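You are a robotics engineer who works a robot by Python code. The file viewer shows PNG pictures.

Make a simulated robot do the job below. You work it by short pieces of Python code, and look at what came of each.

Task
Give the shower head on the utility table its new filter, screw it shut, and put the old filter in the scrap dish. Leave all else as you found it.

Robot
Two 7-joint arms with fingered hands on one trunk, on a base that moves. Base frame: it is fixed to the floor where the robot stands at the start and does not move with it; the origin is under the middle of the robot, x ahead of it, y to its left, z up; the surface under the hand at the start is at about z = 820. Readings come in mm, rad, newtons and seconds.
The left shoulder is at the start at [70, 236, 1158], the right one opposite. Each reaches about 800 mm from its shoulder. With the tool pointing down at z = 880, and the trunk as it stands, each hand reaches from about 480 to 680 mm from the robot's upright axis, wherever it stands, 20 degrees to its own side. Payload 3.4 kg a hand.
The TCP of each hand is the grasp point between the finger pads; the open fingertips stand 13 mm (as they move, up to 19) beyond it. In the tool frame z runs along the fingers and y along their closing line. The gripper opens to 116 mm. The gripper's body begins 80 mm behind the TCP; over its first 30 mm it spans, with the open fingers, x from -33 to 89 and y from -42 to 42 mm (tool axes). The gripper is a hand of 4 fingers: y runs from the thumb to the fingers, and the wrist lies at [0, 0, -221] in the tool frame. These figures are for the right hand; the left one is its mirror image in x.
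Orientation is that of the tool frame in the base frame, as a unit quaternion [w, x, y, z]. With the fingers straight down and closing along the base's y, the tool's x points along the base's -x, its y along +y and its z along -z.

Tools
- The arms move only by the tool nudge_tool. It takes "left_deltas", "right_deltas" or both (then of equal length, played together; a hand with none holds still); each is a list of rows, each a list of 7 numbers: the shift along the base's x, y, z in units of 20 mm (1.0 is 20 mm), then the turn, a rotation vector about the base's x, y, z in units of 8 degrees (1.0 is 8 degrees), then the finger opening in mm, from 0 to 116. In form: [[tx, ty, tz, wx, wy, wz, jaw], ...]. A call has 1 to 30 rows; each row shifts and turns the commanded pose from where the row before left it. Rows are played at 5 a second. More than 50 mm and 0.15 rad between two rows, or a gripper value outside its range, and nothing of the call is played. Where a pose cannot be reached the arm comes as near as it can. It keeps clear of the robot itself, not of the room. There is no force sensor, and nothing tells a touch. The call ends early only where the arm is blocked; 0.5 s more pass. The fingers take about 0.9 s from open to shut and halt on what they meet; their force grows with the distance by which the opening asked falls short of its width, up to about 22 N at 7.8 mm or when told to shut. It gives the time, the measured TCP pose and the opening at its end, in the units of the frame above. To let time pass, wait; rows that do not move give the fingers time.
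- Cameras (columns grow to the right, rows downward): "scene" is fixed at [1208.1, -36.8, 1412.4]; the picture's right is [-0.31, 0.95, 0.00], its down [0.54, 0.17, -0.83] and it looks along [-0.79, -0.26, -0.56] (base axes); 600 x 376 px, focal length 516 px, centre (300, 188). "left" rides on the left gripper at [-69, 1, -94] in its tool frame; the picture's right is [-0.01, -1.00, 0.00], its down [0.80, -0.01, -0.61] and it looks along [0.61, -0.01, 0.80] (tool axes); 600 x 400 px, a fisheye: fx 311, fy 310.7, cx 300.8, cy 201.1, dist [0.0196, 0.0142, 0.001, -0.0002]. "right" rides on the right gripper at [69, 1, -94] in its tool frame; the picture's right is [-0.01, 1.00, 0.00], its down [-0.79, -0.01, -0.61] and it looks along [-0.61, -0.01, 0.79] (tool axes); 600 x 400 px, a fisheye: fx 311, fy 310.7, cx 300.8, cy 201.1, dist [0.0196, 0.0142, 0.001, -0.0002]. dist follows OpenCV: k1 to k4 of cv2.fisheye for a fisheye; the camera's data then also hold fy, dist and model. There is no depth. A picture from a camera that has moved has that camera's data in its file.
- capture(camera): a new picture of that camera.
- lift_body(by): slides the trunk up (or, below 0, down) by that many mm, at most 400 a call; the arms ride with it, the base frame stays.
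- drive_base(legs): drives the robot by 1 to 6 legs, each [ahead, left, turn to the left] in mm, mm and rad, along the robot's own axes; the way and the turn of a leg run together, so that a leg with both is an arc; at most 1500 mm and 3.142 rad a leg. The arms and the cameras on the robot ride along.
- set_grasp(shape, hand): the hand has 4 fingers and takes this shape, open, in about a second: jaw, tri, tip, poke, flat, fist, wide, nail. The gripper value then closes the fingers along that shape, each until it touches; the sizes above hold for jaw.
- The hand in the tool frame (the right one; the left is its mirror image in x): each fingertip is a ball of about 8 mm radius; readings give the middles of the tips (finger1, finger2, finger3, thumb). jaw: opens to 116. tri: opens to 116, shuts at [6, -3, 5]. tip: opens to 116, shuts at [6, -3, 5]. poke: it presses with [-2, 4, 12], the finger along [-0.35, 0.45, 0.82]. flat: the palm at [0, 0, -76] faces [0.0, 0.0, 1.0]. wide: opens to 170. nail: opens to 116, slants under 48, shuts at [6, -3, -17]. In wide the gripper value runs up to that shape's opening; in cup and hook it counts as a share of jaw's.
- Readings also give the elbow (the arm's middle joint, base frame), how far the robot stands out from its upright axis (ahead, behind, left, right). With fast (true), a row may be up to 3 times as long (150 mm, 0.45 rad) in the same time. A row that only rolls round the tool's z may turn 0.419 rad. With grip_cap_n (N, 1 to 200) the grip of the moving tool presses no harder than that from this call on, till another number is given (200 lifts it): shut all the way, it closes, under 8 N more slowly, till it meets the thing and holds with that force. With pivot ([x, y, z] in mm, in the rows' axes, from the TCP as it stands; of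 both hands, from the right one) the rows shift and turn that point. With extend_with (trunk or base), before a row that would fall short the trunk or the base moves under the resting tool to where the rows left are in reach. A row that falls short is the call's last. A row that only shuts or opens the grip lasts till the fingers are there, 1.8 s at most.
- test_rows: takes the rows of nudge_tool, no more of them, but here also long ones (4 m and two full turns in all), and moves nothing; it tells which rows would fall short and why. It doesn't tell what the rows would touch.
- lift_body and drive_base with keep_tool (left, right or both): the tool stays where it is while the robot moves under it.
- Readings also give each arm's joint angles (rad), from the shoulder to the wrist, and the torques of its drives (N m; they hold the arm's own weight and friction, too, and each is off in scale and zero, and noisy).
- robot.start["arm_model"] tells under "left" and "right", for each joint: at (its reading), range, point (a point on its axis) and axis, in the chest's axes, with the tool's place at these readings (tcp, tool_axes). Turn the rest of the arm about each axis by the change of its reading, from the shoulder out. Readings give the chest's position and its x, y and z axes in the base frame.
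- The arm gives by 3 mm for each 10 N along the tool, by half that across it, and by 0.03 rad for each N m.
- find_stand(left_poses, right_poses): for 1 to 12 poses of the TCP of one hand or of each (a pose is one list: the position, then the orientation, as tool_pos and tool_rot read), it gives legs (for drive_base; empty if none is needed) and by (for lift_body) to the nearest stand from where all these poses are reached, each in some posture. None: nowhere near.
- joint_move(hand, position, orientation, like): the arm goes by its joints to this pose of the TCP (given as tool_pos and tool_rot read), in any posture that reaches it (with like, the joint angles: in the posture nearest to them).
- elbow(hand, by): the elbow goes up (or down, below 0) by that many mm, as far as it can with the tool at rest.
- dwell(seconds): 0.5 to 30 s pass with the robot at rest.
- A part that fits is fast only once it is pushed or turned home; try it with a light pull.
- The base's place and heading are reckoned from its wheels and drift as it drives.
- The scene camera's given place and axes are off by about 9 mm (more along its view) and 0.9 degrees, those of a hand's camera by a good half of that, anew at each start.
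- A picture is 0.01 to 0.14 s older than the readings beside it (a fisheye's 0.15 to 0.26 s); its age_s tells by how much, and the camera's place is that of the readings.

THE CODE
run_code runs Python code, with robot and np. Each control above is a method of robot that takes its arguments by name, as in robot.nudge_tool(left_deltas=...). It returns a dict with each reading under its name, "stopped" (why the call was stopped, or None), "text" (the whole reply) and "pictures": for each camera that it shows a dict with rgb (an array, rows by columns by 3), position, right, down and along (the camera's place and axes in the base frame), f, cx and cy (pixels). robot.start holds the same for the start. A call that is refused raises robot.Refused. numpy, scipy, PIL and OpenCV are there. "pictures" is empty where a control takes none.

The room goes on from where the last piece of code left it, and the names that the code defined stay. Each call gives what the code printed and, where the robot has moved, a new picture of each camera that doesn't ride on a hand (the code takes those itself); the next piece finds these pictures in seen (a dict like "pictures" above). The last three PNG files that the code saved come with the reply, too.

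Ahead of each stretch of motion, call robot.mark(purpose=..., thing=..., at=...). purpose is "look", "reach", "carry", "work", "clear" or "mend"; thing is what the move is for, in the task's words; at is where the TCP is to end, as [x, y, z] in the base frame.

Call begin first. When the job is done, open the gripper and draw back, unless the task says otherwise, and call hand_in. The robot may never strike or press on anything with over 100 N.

Request:
begin()

```text
The code runs in /workdir/runs/start0.
time: 0.0
left_tool_pos: [405.0, -69.6, 991.3]
left_tool_rot: [-0.001, 0.0, 1.0, -0.001]
left_grip_width: 115.7
left_shape: jaw
left_fingertips: [[-18.3, 66.5, 4.6], [19.1, 66.5, 4.7], [19.0, -65.8, 4.9], [-19.5, -65.9, 4.7]]
left_joint angles: [1.457, 0.047, -1.285, 1.543, -1.696, 1.847, -0.106]
left_joint torques: [12.7, -2.68, 6.9, 2.21, 0.13, -0.18, 0.08]
left_elbow: [342.4, 221.4, 1135.2]
right_tool_pos: [349.0, -449.4, 1058.3]
right_tool_rot: [0.0, 0.0, 1.0, -0.001]
right_grip_width: 116.0
right_shape: jaw
right_fingertips: [[18.3, 65.8, 5.2], [-19.0, 65.9, 5.3], [-19.4, -65.9, 5.3], [19.5, -65.9, 5.3]]
right_joint angles: [-0.642, 1.47, 1.091, 1.963, -1.473, 2.014, 1.904]
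right_joint torques: [4.21, 7.6, 5.38, -0.33, -0.03, -0.01, -0.05]
right_elbow: [80.7, -510.0, 1149.0]
trunk travel left (down, up): [-665.0, 275.0]
robot x, y, heading: [0.2, 2.2, 0.001]
stands out: [501.0, 263.0, 295.0, 572.0]
chest position: [1.9, -1.9, 1157.9]
chest axes: [[1.0, 0.0, -0.0022], [0.0, 1.0, 0.0019], [0.0022, -0.0019, 1.0]]
at 0 s; pictures: scene
```

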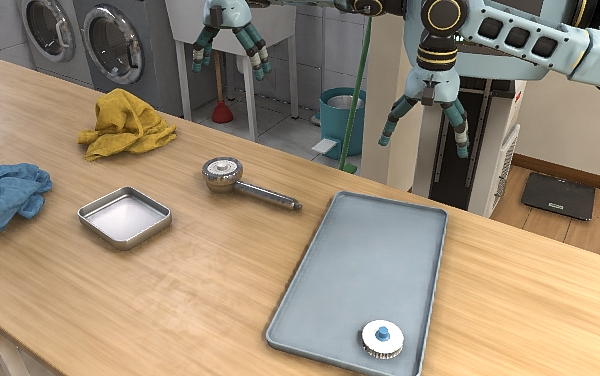

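```python
import numpy as np, cv2, json
from PIL import Image
print(robot.start.keys())
print(json.dumps(robot.start['arm_model']))
P={}
for c in ['scene','left','right']:
    r=robot.capture(camera=c)
    P[c]=r['pictures'][c]
    print({k:v for k,v in P[c].items() if k!='rgb'})
im=Image.fromarray(P['scene']['rgb']); im.resize((1800,1128),Image.LANCZOS).save('s.png')
Image.fromarray(P['left']['rgb']).resize((1200,800),Image.LANCZOS).save('l.png')
Image.fromarray(P['right']['rgb']).resize((1200,800),Image.LANCZOS).save('r.png')
```

```text
dict_keys(['stopped', 'text', 'time', 'left_tool_pos', 'left_tool_rot', 'left_grip_width', 'left_shape', 'left_fingertips', 'left_joint angles', 'left_joint torques', 'left_elbow', 'right_tool_pos', 'right_tool_rot', 'right_grip_width', 'right_shape', 'right_fingertips', 'right_joint angles', 'right_joint torques', 'right_elbow', 'trunk travel left (down, up)', 'robot x, y, heading', 'stands out', 'chest position', 'chest axes', 'pictures', 'arm_model'])
{"left": {"at": [1.4577, 0.04625, -1.28439, 1.54357, -1.69733, 1.84603, -0.10699], "range": [[-1.15192, 2.96706], [-0.40143, 2.56563], [-2.56563, 2.56563], [0.03491, 2.51327], [-2.86234, 2.86234], [-2.00713, 2.00713], [-3.00197, 3.00197]], "point": [[67.4, 171.4, -0.1], [67.4, 238.3, -0.2], [148.9, 242.0, -9.3], [341.1, 223.4, -22.5], [379.4, 132.6, 0.8], [400.5, -64.7, 57.4], [400.7, -64.9, 2.4]], "axis": [[0.0, -1.0, 0.0019], [0.1107, 0.0019, 0.9939], [-0.9928, -0.0461, 0.1106], [-0.0932, -0.284, -0.9543], [-0.1023, 0.9561, -0.2745], [0.9942, 0.1073, 0.0032], [-0.0035, 0.0026, 1.0]], "slides": [false, false, false, false, false, false, false], "tcp": [401.3, -65.3, -164.0], "tool_axes": [[-1.0, -0.0005, -0.0035], [-0.0005, 1.0, -0.0026], [0.0035, -0.0026, -1.0]]}, "right": {"at": [-0.64158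, 1.46887, 1.09153, 1.96332, -1.47323, 2.01411, 1.90381], "range": [[-1.15192, 2.96706], [-0.40143, 2.56563], [-2.56563, 2.56563], [0.03491, 2.51327], [-2.86234, 2.86234], [-2.00713, 2.00713], [-3.00197, 3.00197]], "point": [[67.4, -167.0, 0.6], [67.4, -233.9, 0.7], [62.4, -315.6, -5.9], [76.5, -508.6, -8.7], [167.4, -507.0, 35.8], [343.2, -445.6, 124.7], [343.4, -445.7, 69.7]], "axis": [[0.0, -1.0, 0.0019], [-0.8024, 0.0011, 0.5967], [-0.0607, -0.995, -0.0798], [-0.4384, -0.0452, 0.8977], [0.8518, 0.2978, 0.431], [-0.3282, 0.9446, -0.0041], [0.0034, -0.0031, -1.0]], "slides": [false, false, false, false, false, false, false], "tcp": [344.0, -446.2, -96.7], "tool_axes": [[-1.0, -0.0014, -0.0034], [-0.0014, 1.0, -0.0031], [0.0034, -0.0031, -1.0]]}}
{'position': array([1208.1,  -36.8, 1412.4]), 'right': array([-0.3106,  0.9506,  0.    ]), 'down': array([ 0.5352,  0.1749, -0.8264]), 'along': array([-0.7855, -0.2566, -0.5631]), 'f': 516.5, 'cx': 300.0, 'cy': 188.0, 'age_s': 0.115}
{'position': array([ 474.7,  -67.7, 1086.7]), 'right': array([ 9.8e-03, -1.0e+00, -1.0e-04]), 'down': array([-0.7951, -0.0079,  0.6064]), 'along': array([-0.6063, -0.0059, -0.7952]), 'f': 311.0, 'cx': 300.8, 'cy': 201.1, 'fy': 310.7, 'dist': array([ 0.0196,  0.0142,  0.001 , -0.0002]), 'model': 'fisheye', 'age_s': 0.184}
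{'position': array([ 280.3, -449.4, 1152.6]), 'right': array([ 0.0085,  1.    , -0.0019]), 'down': array([ 0.7947, -0.0056,  0.6069]), 'along': array([ 0.6069, -0.0066, -0.7947]), 'f': 311.0, 'cx': 300.8, 'cy': 201.1, 'fy': 310.7, 'dist': array([ 0.0196,  0.0142,  0.001 , -0.0002]), 'model': 'fisheye', 'age_s': 0.222}
at 0 s; pictures: s.png, l.png, r.png
```

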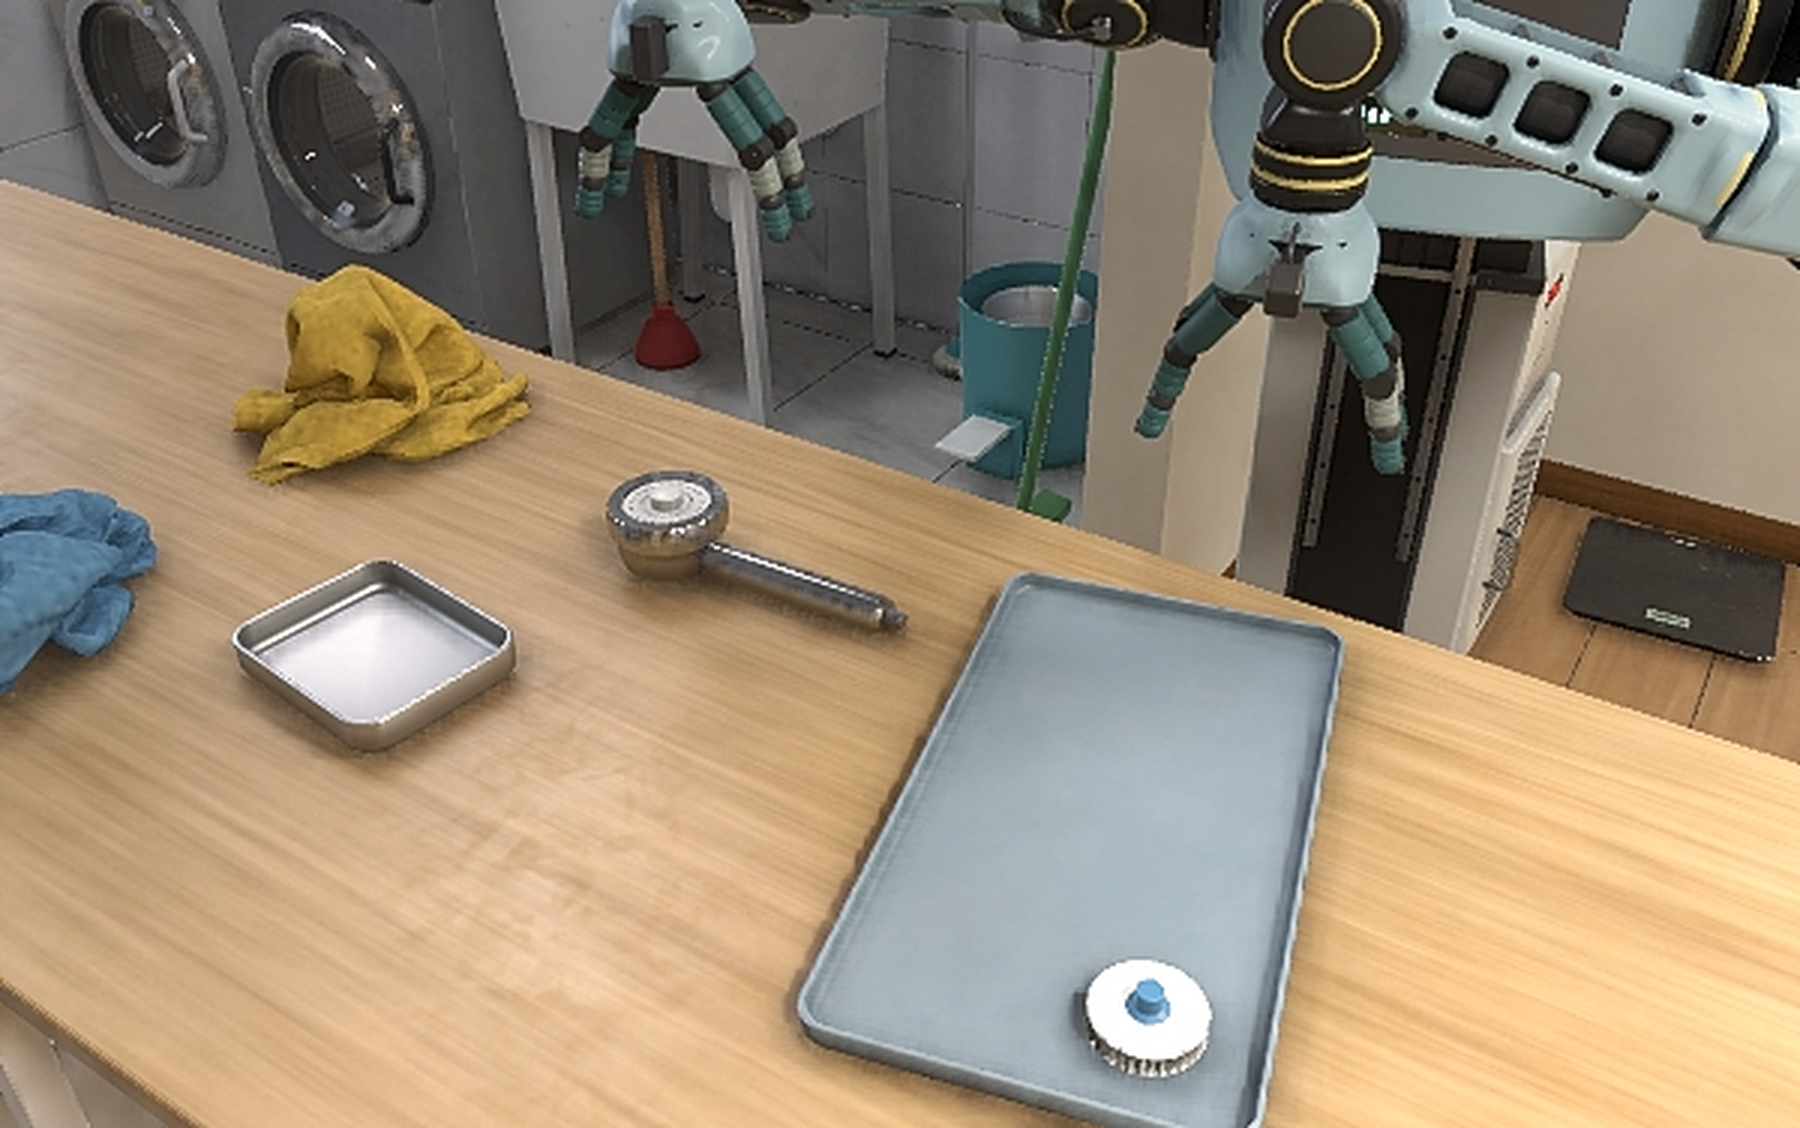

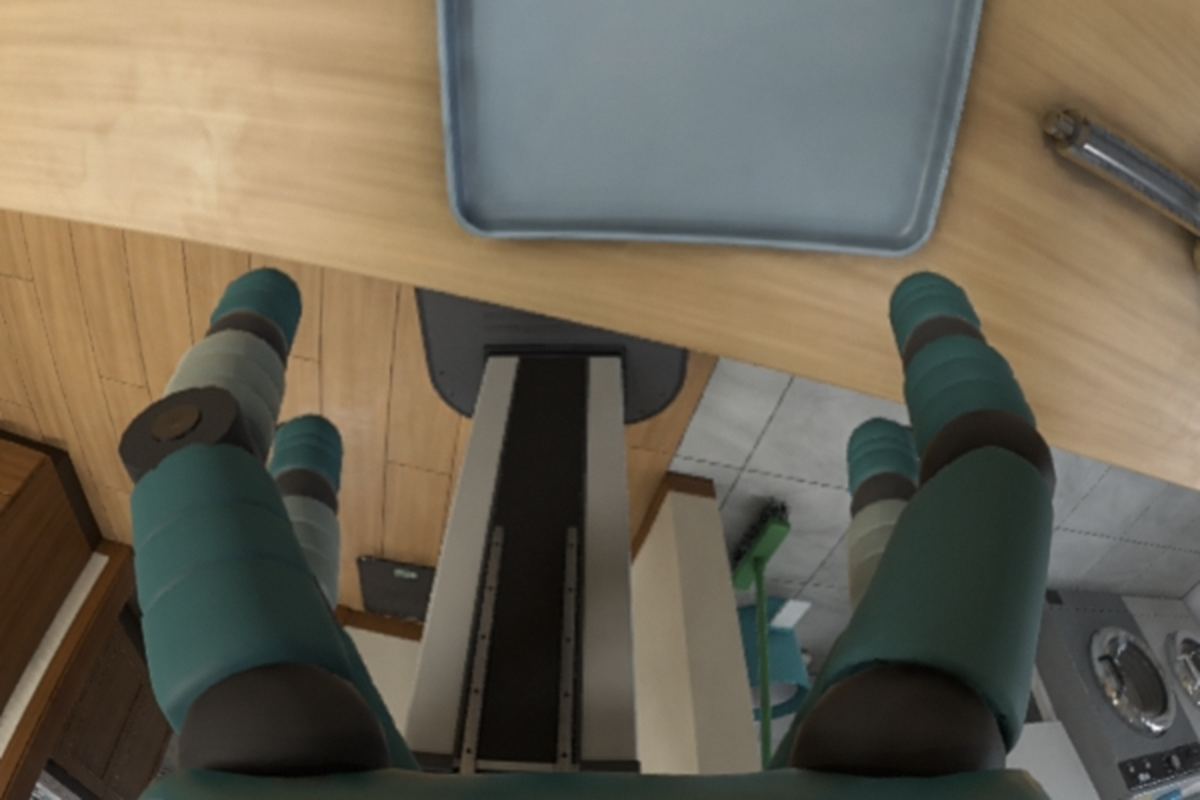

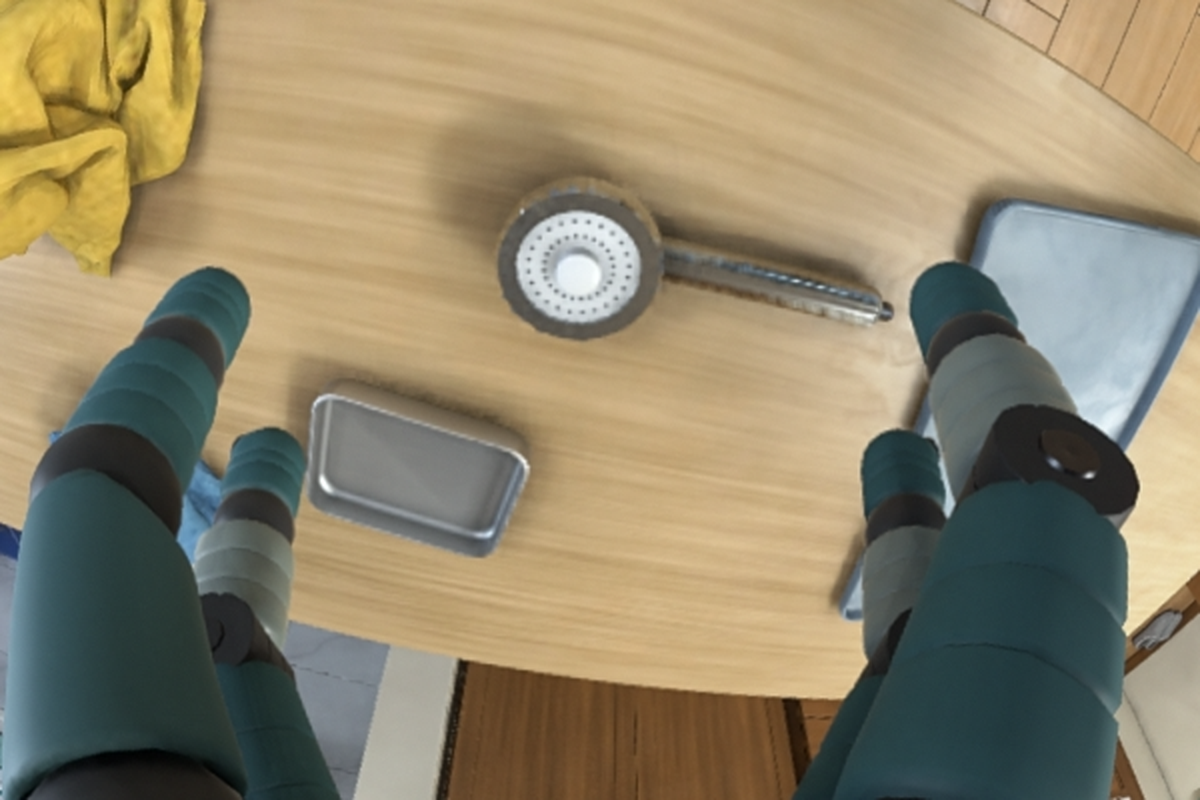

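```python
from scipy.spatial.transform import Rotation as Rot
def ray(p,u,v):
    if p.get('model')=='fisheye':
        K=np.array([[p['f'],0,p['cx']],[0,p['fy'],p['cy']],[0,0,1.]])
        xd=(u-p['cx'])/p['f']; yd=(v-p['cy'])/p['fy']; td=np.hypot(xd,yd); k=p['dist']; t=td
        for _ in range(20):
            t-= (t*(1+k[0]*t**2+k[1]*t**4+k[2]*t**6+k[3]*t**8)-td)/(1+3*k[0]*t**2+5*k[1]*t**4+7*k[2]*t**6+9*k[3]*t**8)
        s=np.sin(t)/max(td,1e-9); d=np.array([xd*s,yd*s,np.cos(t)])
    else:
        d=np.array([(u-p['cx'])/p['f'],(v-p['cy'])/p['f'],1.])
    w=d[0]*p['right']+d[1]*p['down']+d[2]*p['along']
    return w/np.linalg.norm(w)
def onz(p,u,v,z):
    d=ray(p,u,v); o=p['position']; return o+d*(z-o[2])/d[2]
def proj(p,X):
    X=np.atleast_2d(np.array(X,float))-p['position']
    x=X@p['right'];y=X@p['down'];z=X@p['along']
    if p.get('model')=='fisheye':
        r=np.hypot(x,y); t=np.arctan2(r,z);k=p['dist']
        td=t*(1+k[0]*t**2+k[1]*t**4+k[2]*t**6+k[3]*t**8)
        return np.c_[p['cx']+p['f']*td*x/np.maximum(r,1e-9),p['cy']+p['fy']*td*y/np.maximum(r,1e-9)]
    return np.c_[p['cx']+p['f']*x/z,p['cy']+p['f']*y/z]
def tri(obs):
    A=np.zeros((3,3));b=np.zeros(3)
    for p,u,v in obs:
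        d=ray(p,u,v);M=np.eye(3)-np.outer(d,d);A+=M;b+=M@p['position']
    X=np.linalg.solve(A,b)
    return X,[np.round(proj(p,X)[0]-[u,v],1) for p,u,v in obs]
def crop(p,box,s,name,pts=None,grid=10):
    x0,y0,x1,y1=box
    im=cv2.resize(p['rgb'][y0:y1,x0:x1],None,fx=s,fy=s,interpolation=cv2.INTER_CUBIC).copy()
    if grid:
        for x in range((x0+grid-1)//grid*grid,x1,grid):
            X=int((x-x0+.5)*s); cv2.line(im,(X,0),(X,8),(255,0,0),1); cv2.putText(im,str(x),(X-12,20),0,0.4,(255,0,0),1)
        for y in range((y0+grid-1)//grid*grid,y1,grid):
            Y=int((y-y0+.5)*s); cv2.line(im,(0,Y),(8,Y),(255,0,0),1); cv2.putText(im,str(y),(10,Y+4),0,0.4,(255,0,0),1)
    if pts is not None:
        for u,v in pts: cv2.circle(im,(int((u-x0+.5)*s),int((v-y0+.5)*s)),1,(0,255,0),-1)
    Image.fromarray(im).save(name); return im
P0=dict(P)
crop(P['scene'],(190,140,320,225),10,'a.png')
crop(P['right'],(235,75,460,185),6,'b.png')
crop(P['scene'],(345,305,420,370),12,'c.png')
```

```text
at 0 s; pictures: a.png, b.png, c.png
```

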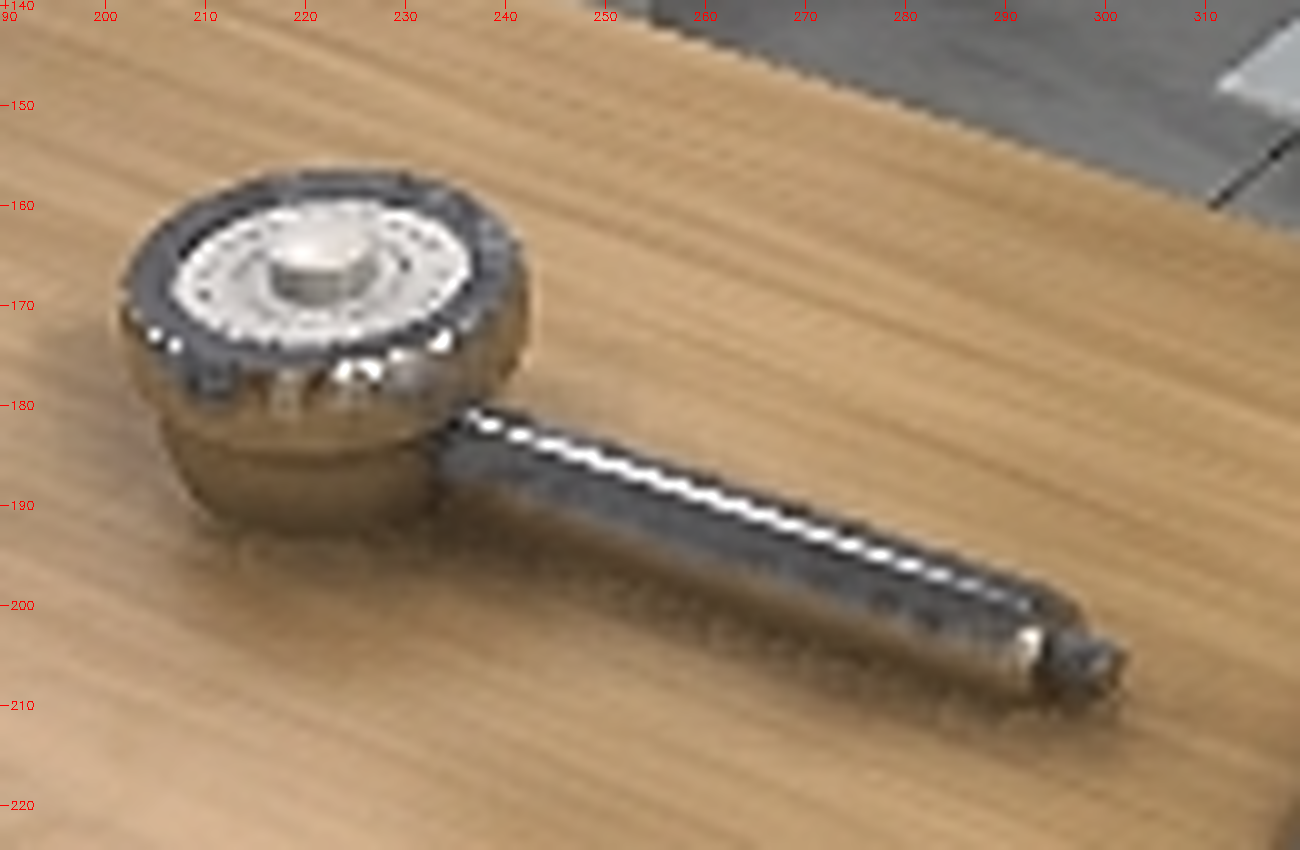

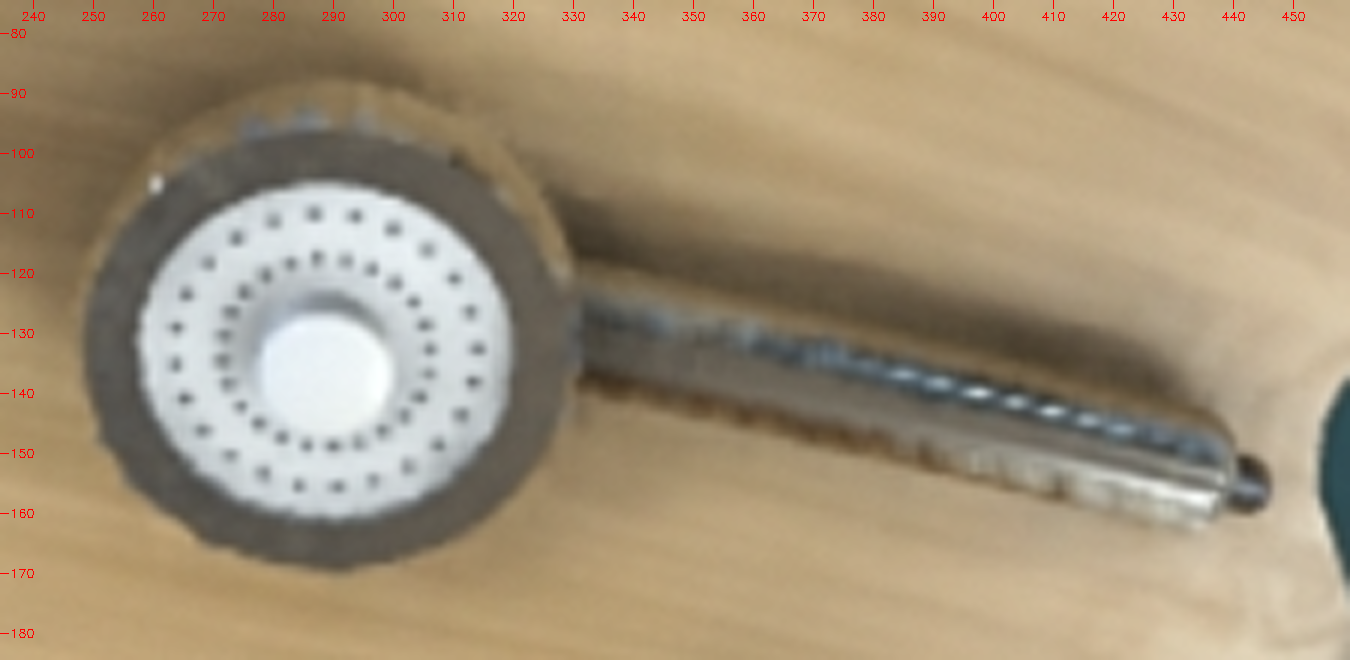

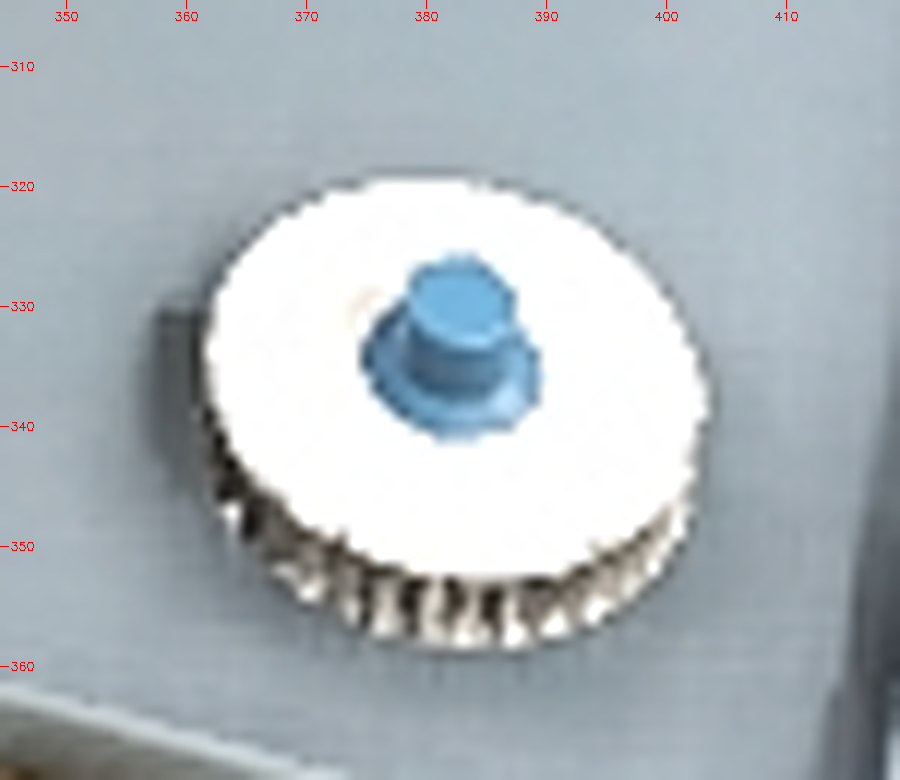

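```python
S,R_,L_=P0['scene'],P0['right'],P0['left']
print('knob',tri([(S,221.7,163.8),(R_,288.7,136.5)]))
print('disc',tri([(S,221.7,166.5),(R_,288.7,133.0)]))
print('end',tri([(S,300.3,206),(R_,445,155.5)]))
print('end',tri([(L_,528,62),(R_,445,155.5)]))
print('end',tri([(L_,528,62),(S,300.3,206)]))
# tray corner
crop(L_,(480,30,600,150),8,'a.png')
crop(R_,(140,180,280,290),8,'b.png')
crop(S,(70,175,185,260),10,'c.png')
for z in (850,860,870):
    a=onz(R_,248.5,133,z);b=onz(R_,330,133,z);print(z,a,b,np.linalg.norm(a-b))
    a=onz(S,202,168,z);b=onz(S,242.3,167,z);print(z,a,b,np.linalg.norm(a-b))
for z in (820,830,840,850):
    a=onz(S,361.5,334,z);b=onz(S,403.5,338,z);print('filter',z,(a+b)/2,np.linalg.norm(a-b), onz(S,382.7,329.3,z))
```

```text
knob (array([ 415.34972179, -462.39280213,  867.89705249]), [array([-0.4, -0. ]), array([ 0.9, -0.4])])
disc (array([ 414.78410551, -462.93187909,  861.004133  ]), [array([-0.3, -0. ]), array([ 0.5, -0.2])])
end (array([ 455.13123076, -277.32898732,  834.14053818]), [array([ 2.5, -0.7]), array([-3.6,  1. ])])
end (array([ 448.07173489, -274.51977181,  839.03055652]), [array([ 2. , -2.1]), array([ 1.1, -2. ])])
end (array([ 443.88400016, -285.96267447,  822.83228632]), [array([-0.2, -0.1]), array([-0., -0.])])
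850 [ 419.12942708 -507.15799186  850.        ] [ 420.28189928 -420.04610834  850.        ] 87.11950667139374
850 [ 416.76763303 -506.68942995  850.        ] [ 387.5354469 -429.6897126  850.       ] 82.36186724969481
860 [ 414.54154119 -505.24926774  860.        ] [ 415.65592772 -421.01616425  860.        ] 84.24047472587512
860 [ 430.83826545 -498.33435473  860.        ] [ 402.12585503 -422.70376465  860.        ] 80.89739592590938
870 [ 409.9536553  -503.34054362  870.        ] [ 411.02995617 -421.98622015  870.        ] 81.36144278035646
870 [ 444.90889786 -489.97927952  870.        ] [ 416.71626316 -415.71781671  870.        ] 79.43292460212398
filter 820 [703.22166228 -77.38692894 820.        ] 59.71208806369921 [691.03828296 -79.24625669 820.        ]
filter 830 [711.74425407 -76.70180185 830.        ] 58.70411898767461 [699.76653612 -78.52974324 830.        ]
filter 840 [720.26684586 -76.01667475 840.        ] 57.69614991164993 [708.49478927 -77.81322979 840.        ]
filter 850 [728.78943765 -75.33154766 850.        ] 56.68818083562533 [717.22304243 -77.09671634 850.        ]
at 0 s; pictures: a.png, b.png, c.png
```

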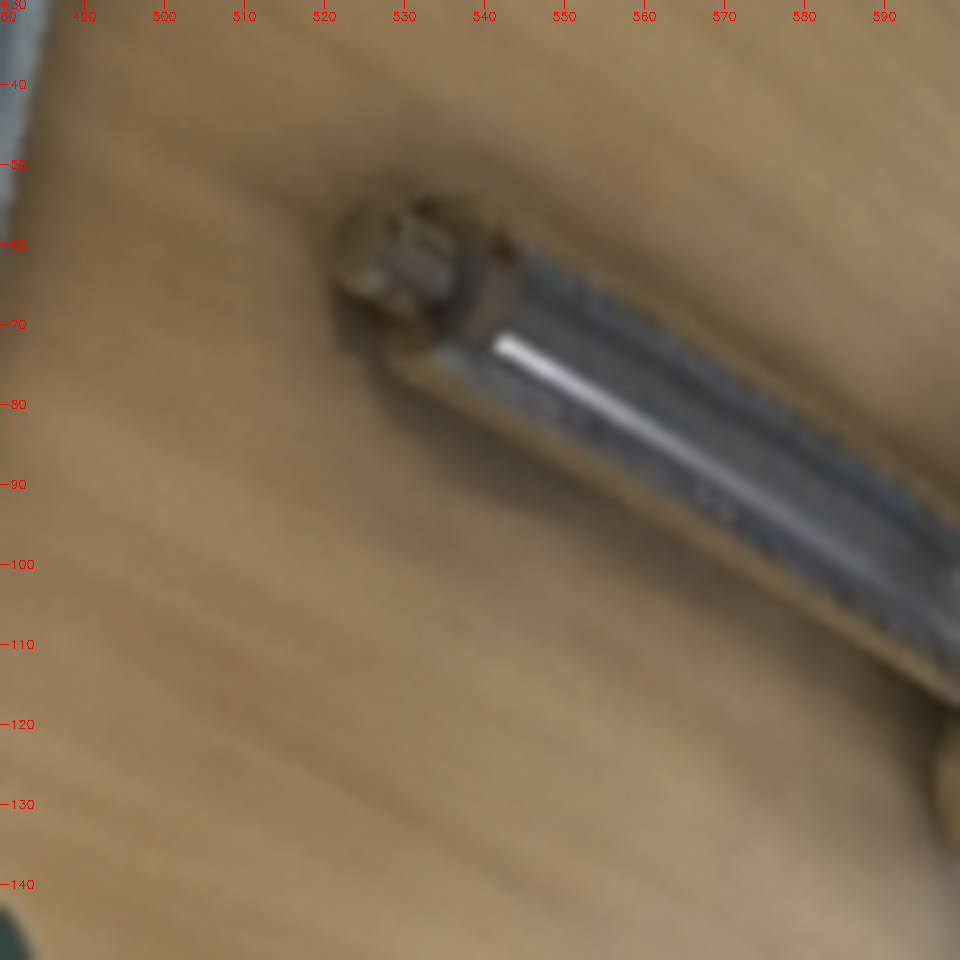

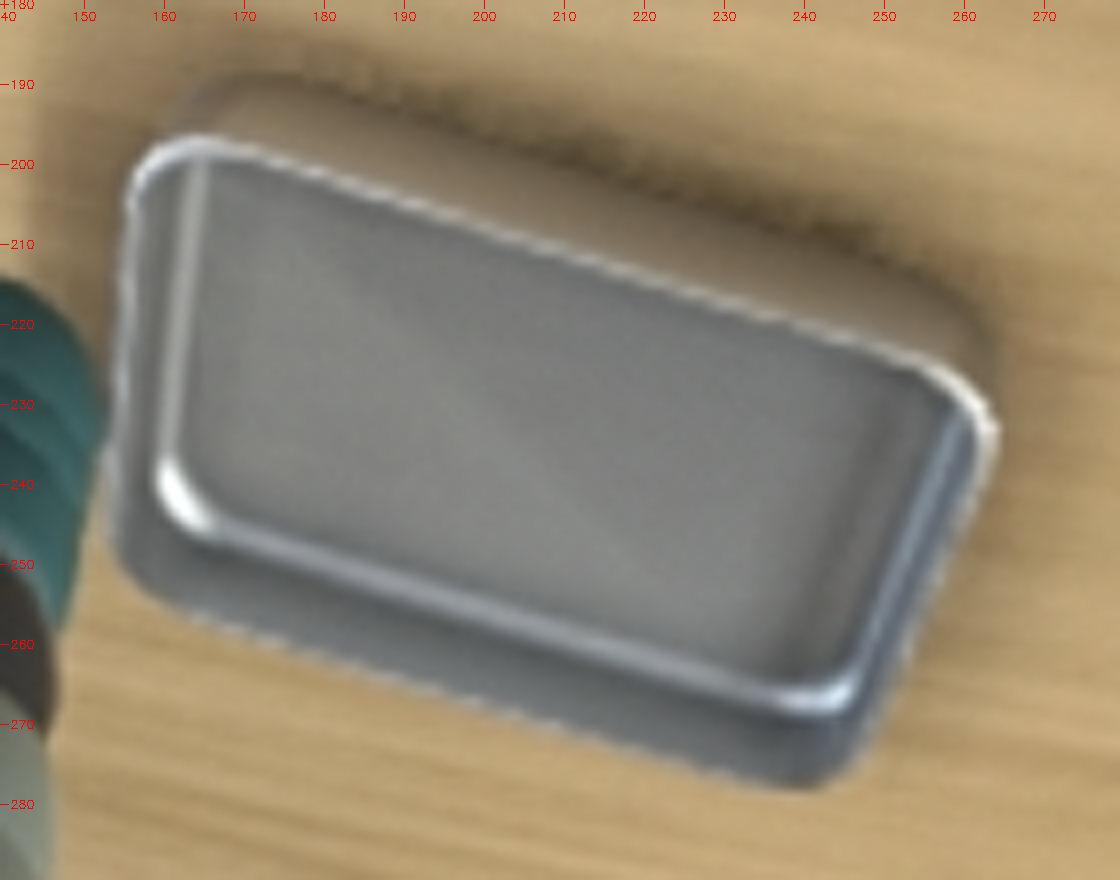

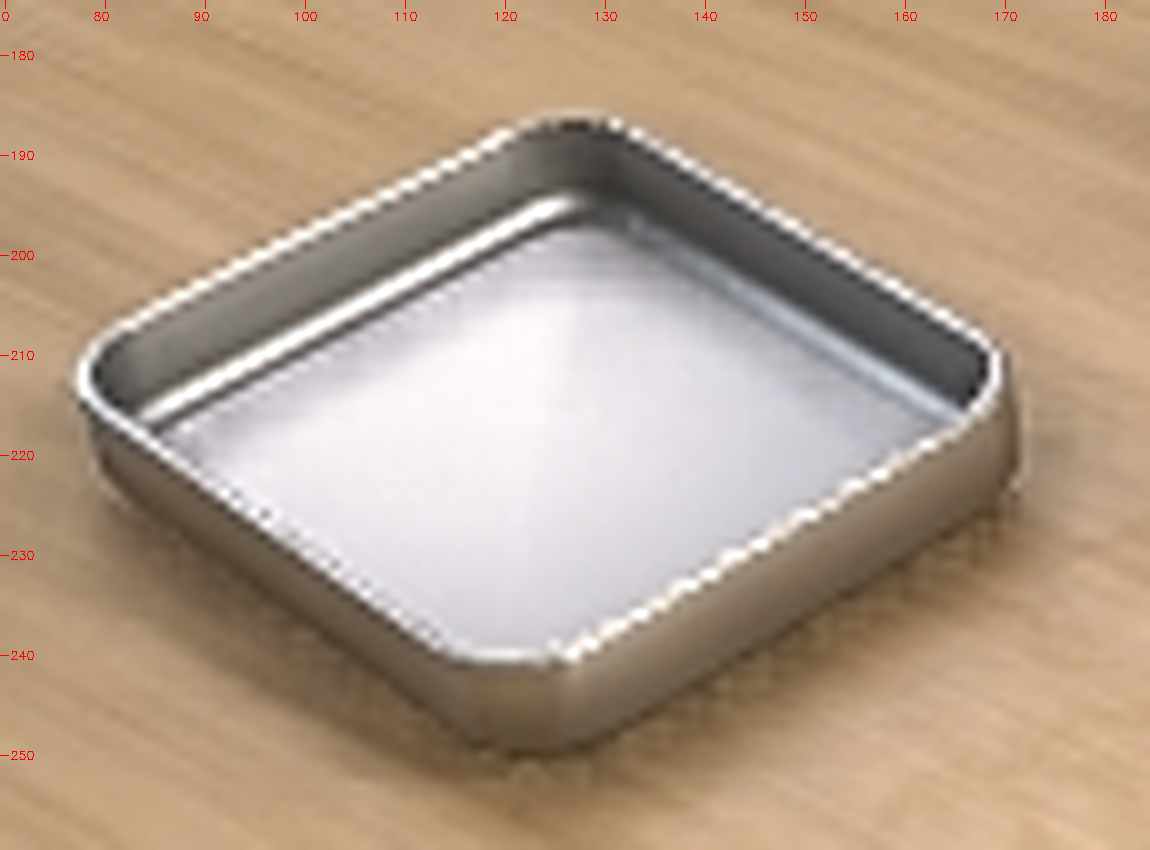

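```python
for uv in [(0,60),(170,113),(340,171),(600,254),(0,328),(68,376)]:
    print('scene edge',onz(S,*uv,820).round())
for uv in [(0,105),(200,143),(355,176),(530,225)]: print('left edge',onz(L_,*uv,820).round())
for uv in [(480,0),(600,81),(150,310),(300,341),(420,349)]: print('right edge',onz(R_,*uv,820).round())
print('dish',tri([(S,127,186.5),(R_,158.5,199)]),tri([(S,169.5,211),(R_,262,230)]),tri([(S,120,240.5),(R_,243,277)]),tri([(S,77.5,212),(R_,155.5,252)]))
print('tray',[onz(S,*uv,830).round() for uv in [(337,192),(447,211),(420,378),(267,340)]])
print('trayL',[onz(L_,*uv,830).round() for uv in [(462,124),(230,114)]])
crop(L_,(80,120,200,260),7,'a.png');crop(L_,(400,120,520,260),7,'b.png')
a=crop(S,(180,20,280,90),8,'c.png');b=crop(S,(370,95,480,165),8,'c.png')
Image.fromarray(np.hstack([a,b])).save('c.png')
```

```text
scene edge [  -12. -1446.   820.]
scene edge [ 159. -734.  820.]
scene edge [ 294. -245.  820.]
scene edge [413. 245. 820.]
scene edge [ 862. -610.  820.]
scene edge [ 899. -462.  820.]
left edge [411. 287. 820.]
left edge [342.  30. 820.]
left edge [ 304. -125.  820.]
left edge [ 232. -392.  820.]
right edge [ 265. -258.  820.]
right edge [325. -31. 820.]
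right edge [ 830. -783.  820.]
right edge [ 934. -457.  820.]
right edge [1018. -148.  820.]
dish (array([ 508.15537562, -633.75771012,  841.52392171]), [array([-3.5, -2.2]), array([ 5. , -2.9])]) (array([ 561.89582565, -502.18099245,  845.4313505 ]), [array([-1.4, -0.5]), array([ 1.8, -0.9])]) (array([ 661.76437802, -540.87377046,  845.98746252]), [array([-2.2, -1. ]), array([ 2.1, -1.3])]) (array([ 609.6304774 , -671.78488052,  842.56811582]), [array([-3.7, -2.6]), array([ 4.2, -2.7])])
tray [array([ 386., -228.,  830.]), array([383., -16., 830.]), array([764., -18., 830.]), array([ 769., -229.,  830.])]
trayL [array([ 373., -223.,  830.]), array([375.,  -6., 830.])]
at 0 s; pictures: a.png, b.png, c.png
```

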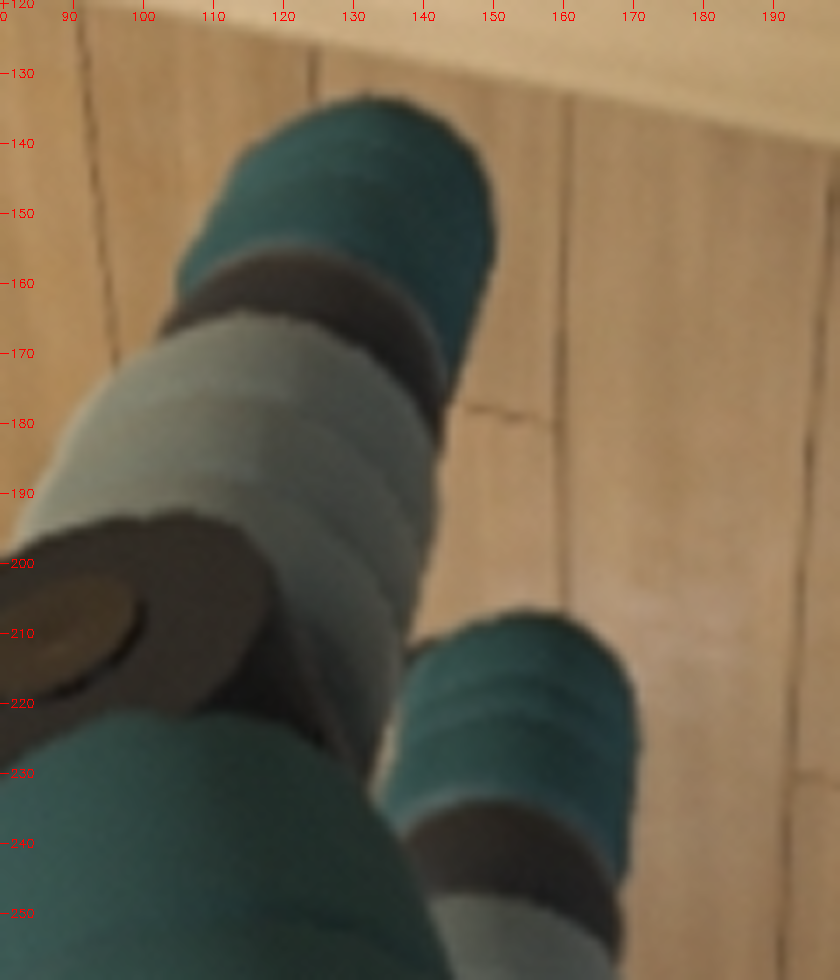

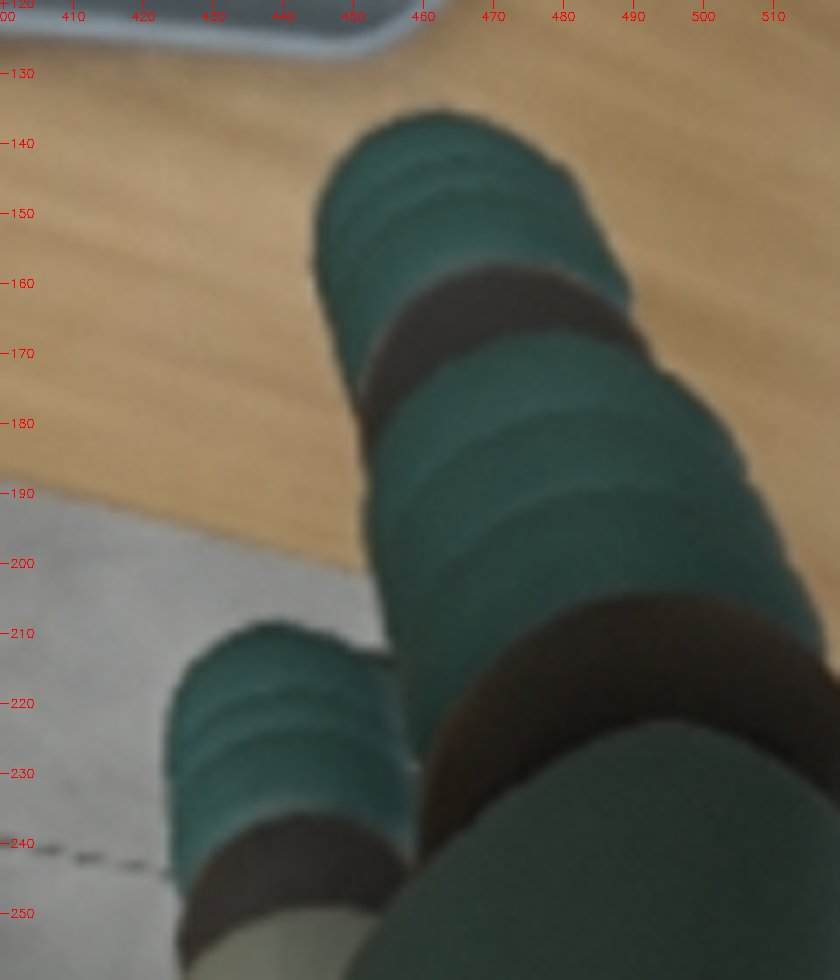

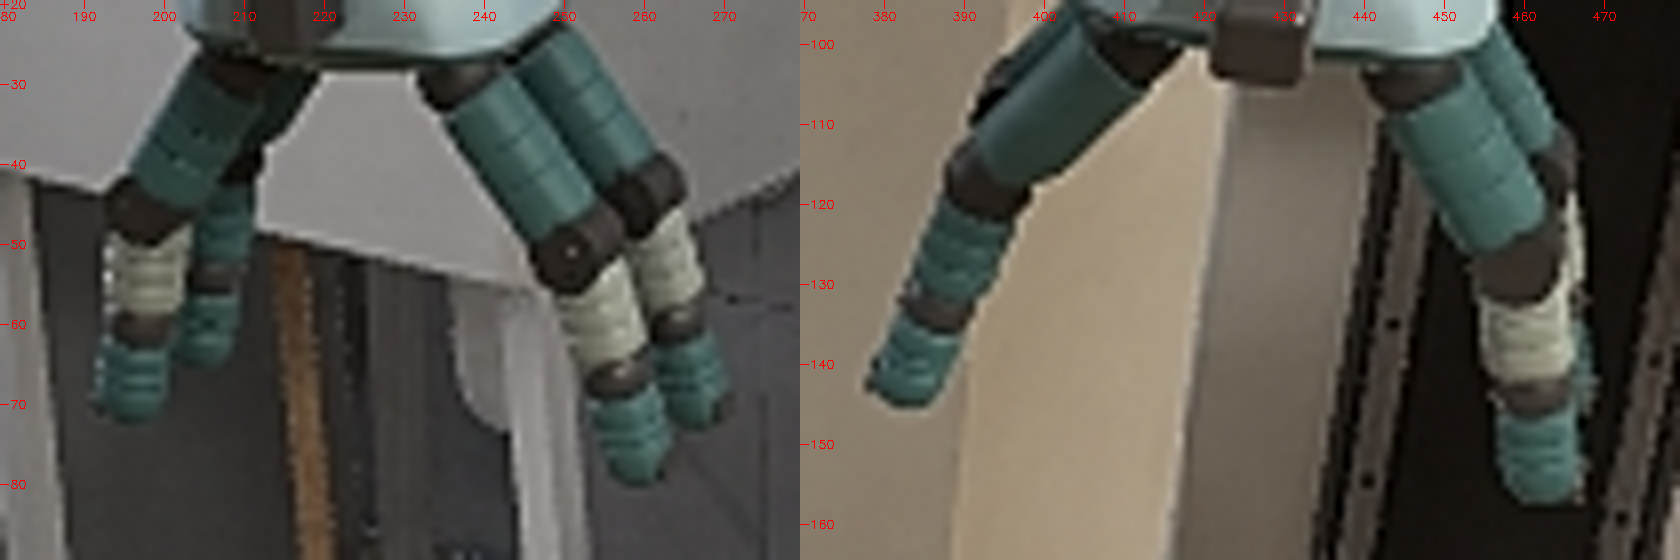

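```python
def Rq(q): return Rot.from_quat([q[1],q[2],q[3],q[0]])
def qR(R): q=R.as_quat(); return [float(q[3]),float(q[0]),float(q[1]),float(q[2])]
st=robot.start
def tips(r,h): return np.array(r[h+'_tool_pos'])+Rq(r[h+'_tool_rot']).apply(np.array(r[h+'_fingertips']))
for h in ('left','right'):
    print(h,'scene',proj(S,tips(st,h)).round(1).tolist())
    print(h,'own',proj(P0[h],tips(st,h)).round(1).tolist())
def sphere_outline(p,c,r=8,n=40):
    d=c-p['position'];D=np.linalg.norm(d);d/=D
    a=np.cross(d,[0.3,0.2,1]);a/=np.linalg.norm(a);b=np.cross(d,a)
    t=np.linspace(0,2*np.pi,n)
    return proj(p,c+r*(np.outer(np.cos(t),a)+np.outer(np.sin(t),b)))
for h,n in (('left','a.png'),('right','b.png')):
    pts=np.vstack([sphere_outline(P0[h],c) for c in tips(st,h)])
    a=crop(P0[h],(80,120,180,260),7,n,pts);b=crop(P0[h],(410,120,520,260),7,n,pts)
    Image.fromarray(np.hstack([a,b])).save(n)
AM=st['arm_model']
def fk(h,q,full=False):
    m=AM[h];R=np.eye(3);t=np.zeros(3);pts=[]
    for i in range(7):
        p=np.array(m['point'][i]);a=np.array(m['axis'][i]);a=a/np.linalg.norm(a)
        pts.append(R@p+t)
        Ri=Rot.from_rotvec(a*(q[i]-m['at'][i])).as_matrix()
        t=t+R@(p-Ri@p);R=R@Ri
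    P_=R@np.array(m['tcp'])+t; RR=R@np.array(m['tool_axes']).T
    return (P_,RR,pts) if full else (P_,RR)
from scipy.optimize import least_squares
def ik(h,p,R,q0,w=0.5,margin=0.05):
    rg=np.array(AM[h]['range']);lo=rg[:,0]+margin;hi=rg[:,1]-margin
    q0=np.clip(q0,lo+1e-4,hi-1e-4)
    def f(q):
        P_,RR=fk(h,q);return np.r_[P_-p,200*Rot.from_matrix(RR@R.T).as_rotvec(),w*(q-q0)]
    s=least_squares(f,q0,bounds=(lo,hi));return s.x,np.linalg.norm(s.fun[:6])
def Rdown(yaw): return (Rot.from_euler('z',yaw,degrees=True)*Rq([0,0,1,0]))
def tochest(p,R,base):
    bx,by,th,cz=base;Rz=Rot.from_euler('z',th,degrees=True).as_matrix()
    return Rz.T@(np.array(p,float)-[bx,by,cz]),Rz.T@R.as_matrix()
print(fk('left',st['left_joint angles']),fk('right',st['right_joint angles']))
```

```text
left scene [[468.1, 150.1], [469.3, 139.6], [391.6, 128.3], [387.7, 138.2]]
left own [[135.4, 149.4], [158.2, 221.4], [445.4, 223.5], [471.1, 150.1]]
right scene [[269.9, 65.2], [262.7, 72.3], [198.2, 64.1], [207.4, 57.2]]
right own [[470.3, 148.1], [447.1, 220.3], [159.0, 222.9], [133.6, 147.7]]
(array([ 401.21457351,  -64.73794494, -164.4787228 ]), array([[-1.00000274, -0.00235198,  0.00123387],
       [-0.00234415,  1.00000021, -0.00102849],
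       [-0.00123275, -0.00102963, -1.00000821]])) (array([ 344.08406921, -446.10025034,  -96.7720301 ]), array([[-1.00000219, -0.001741  ,  0.0024741 ],
       [-0.00173937,  0.99999779, -0.00360085],
       [-0.00247218, -0.00360039, -1.00000104]]))
at 0 s; pictures: a.png, b.png
```

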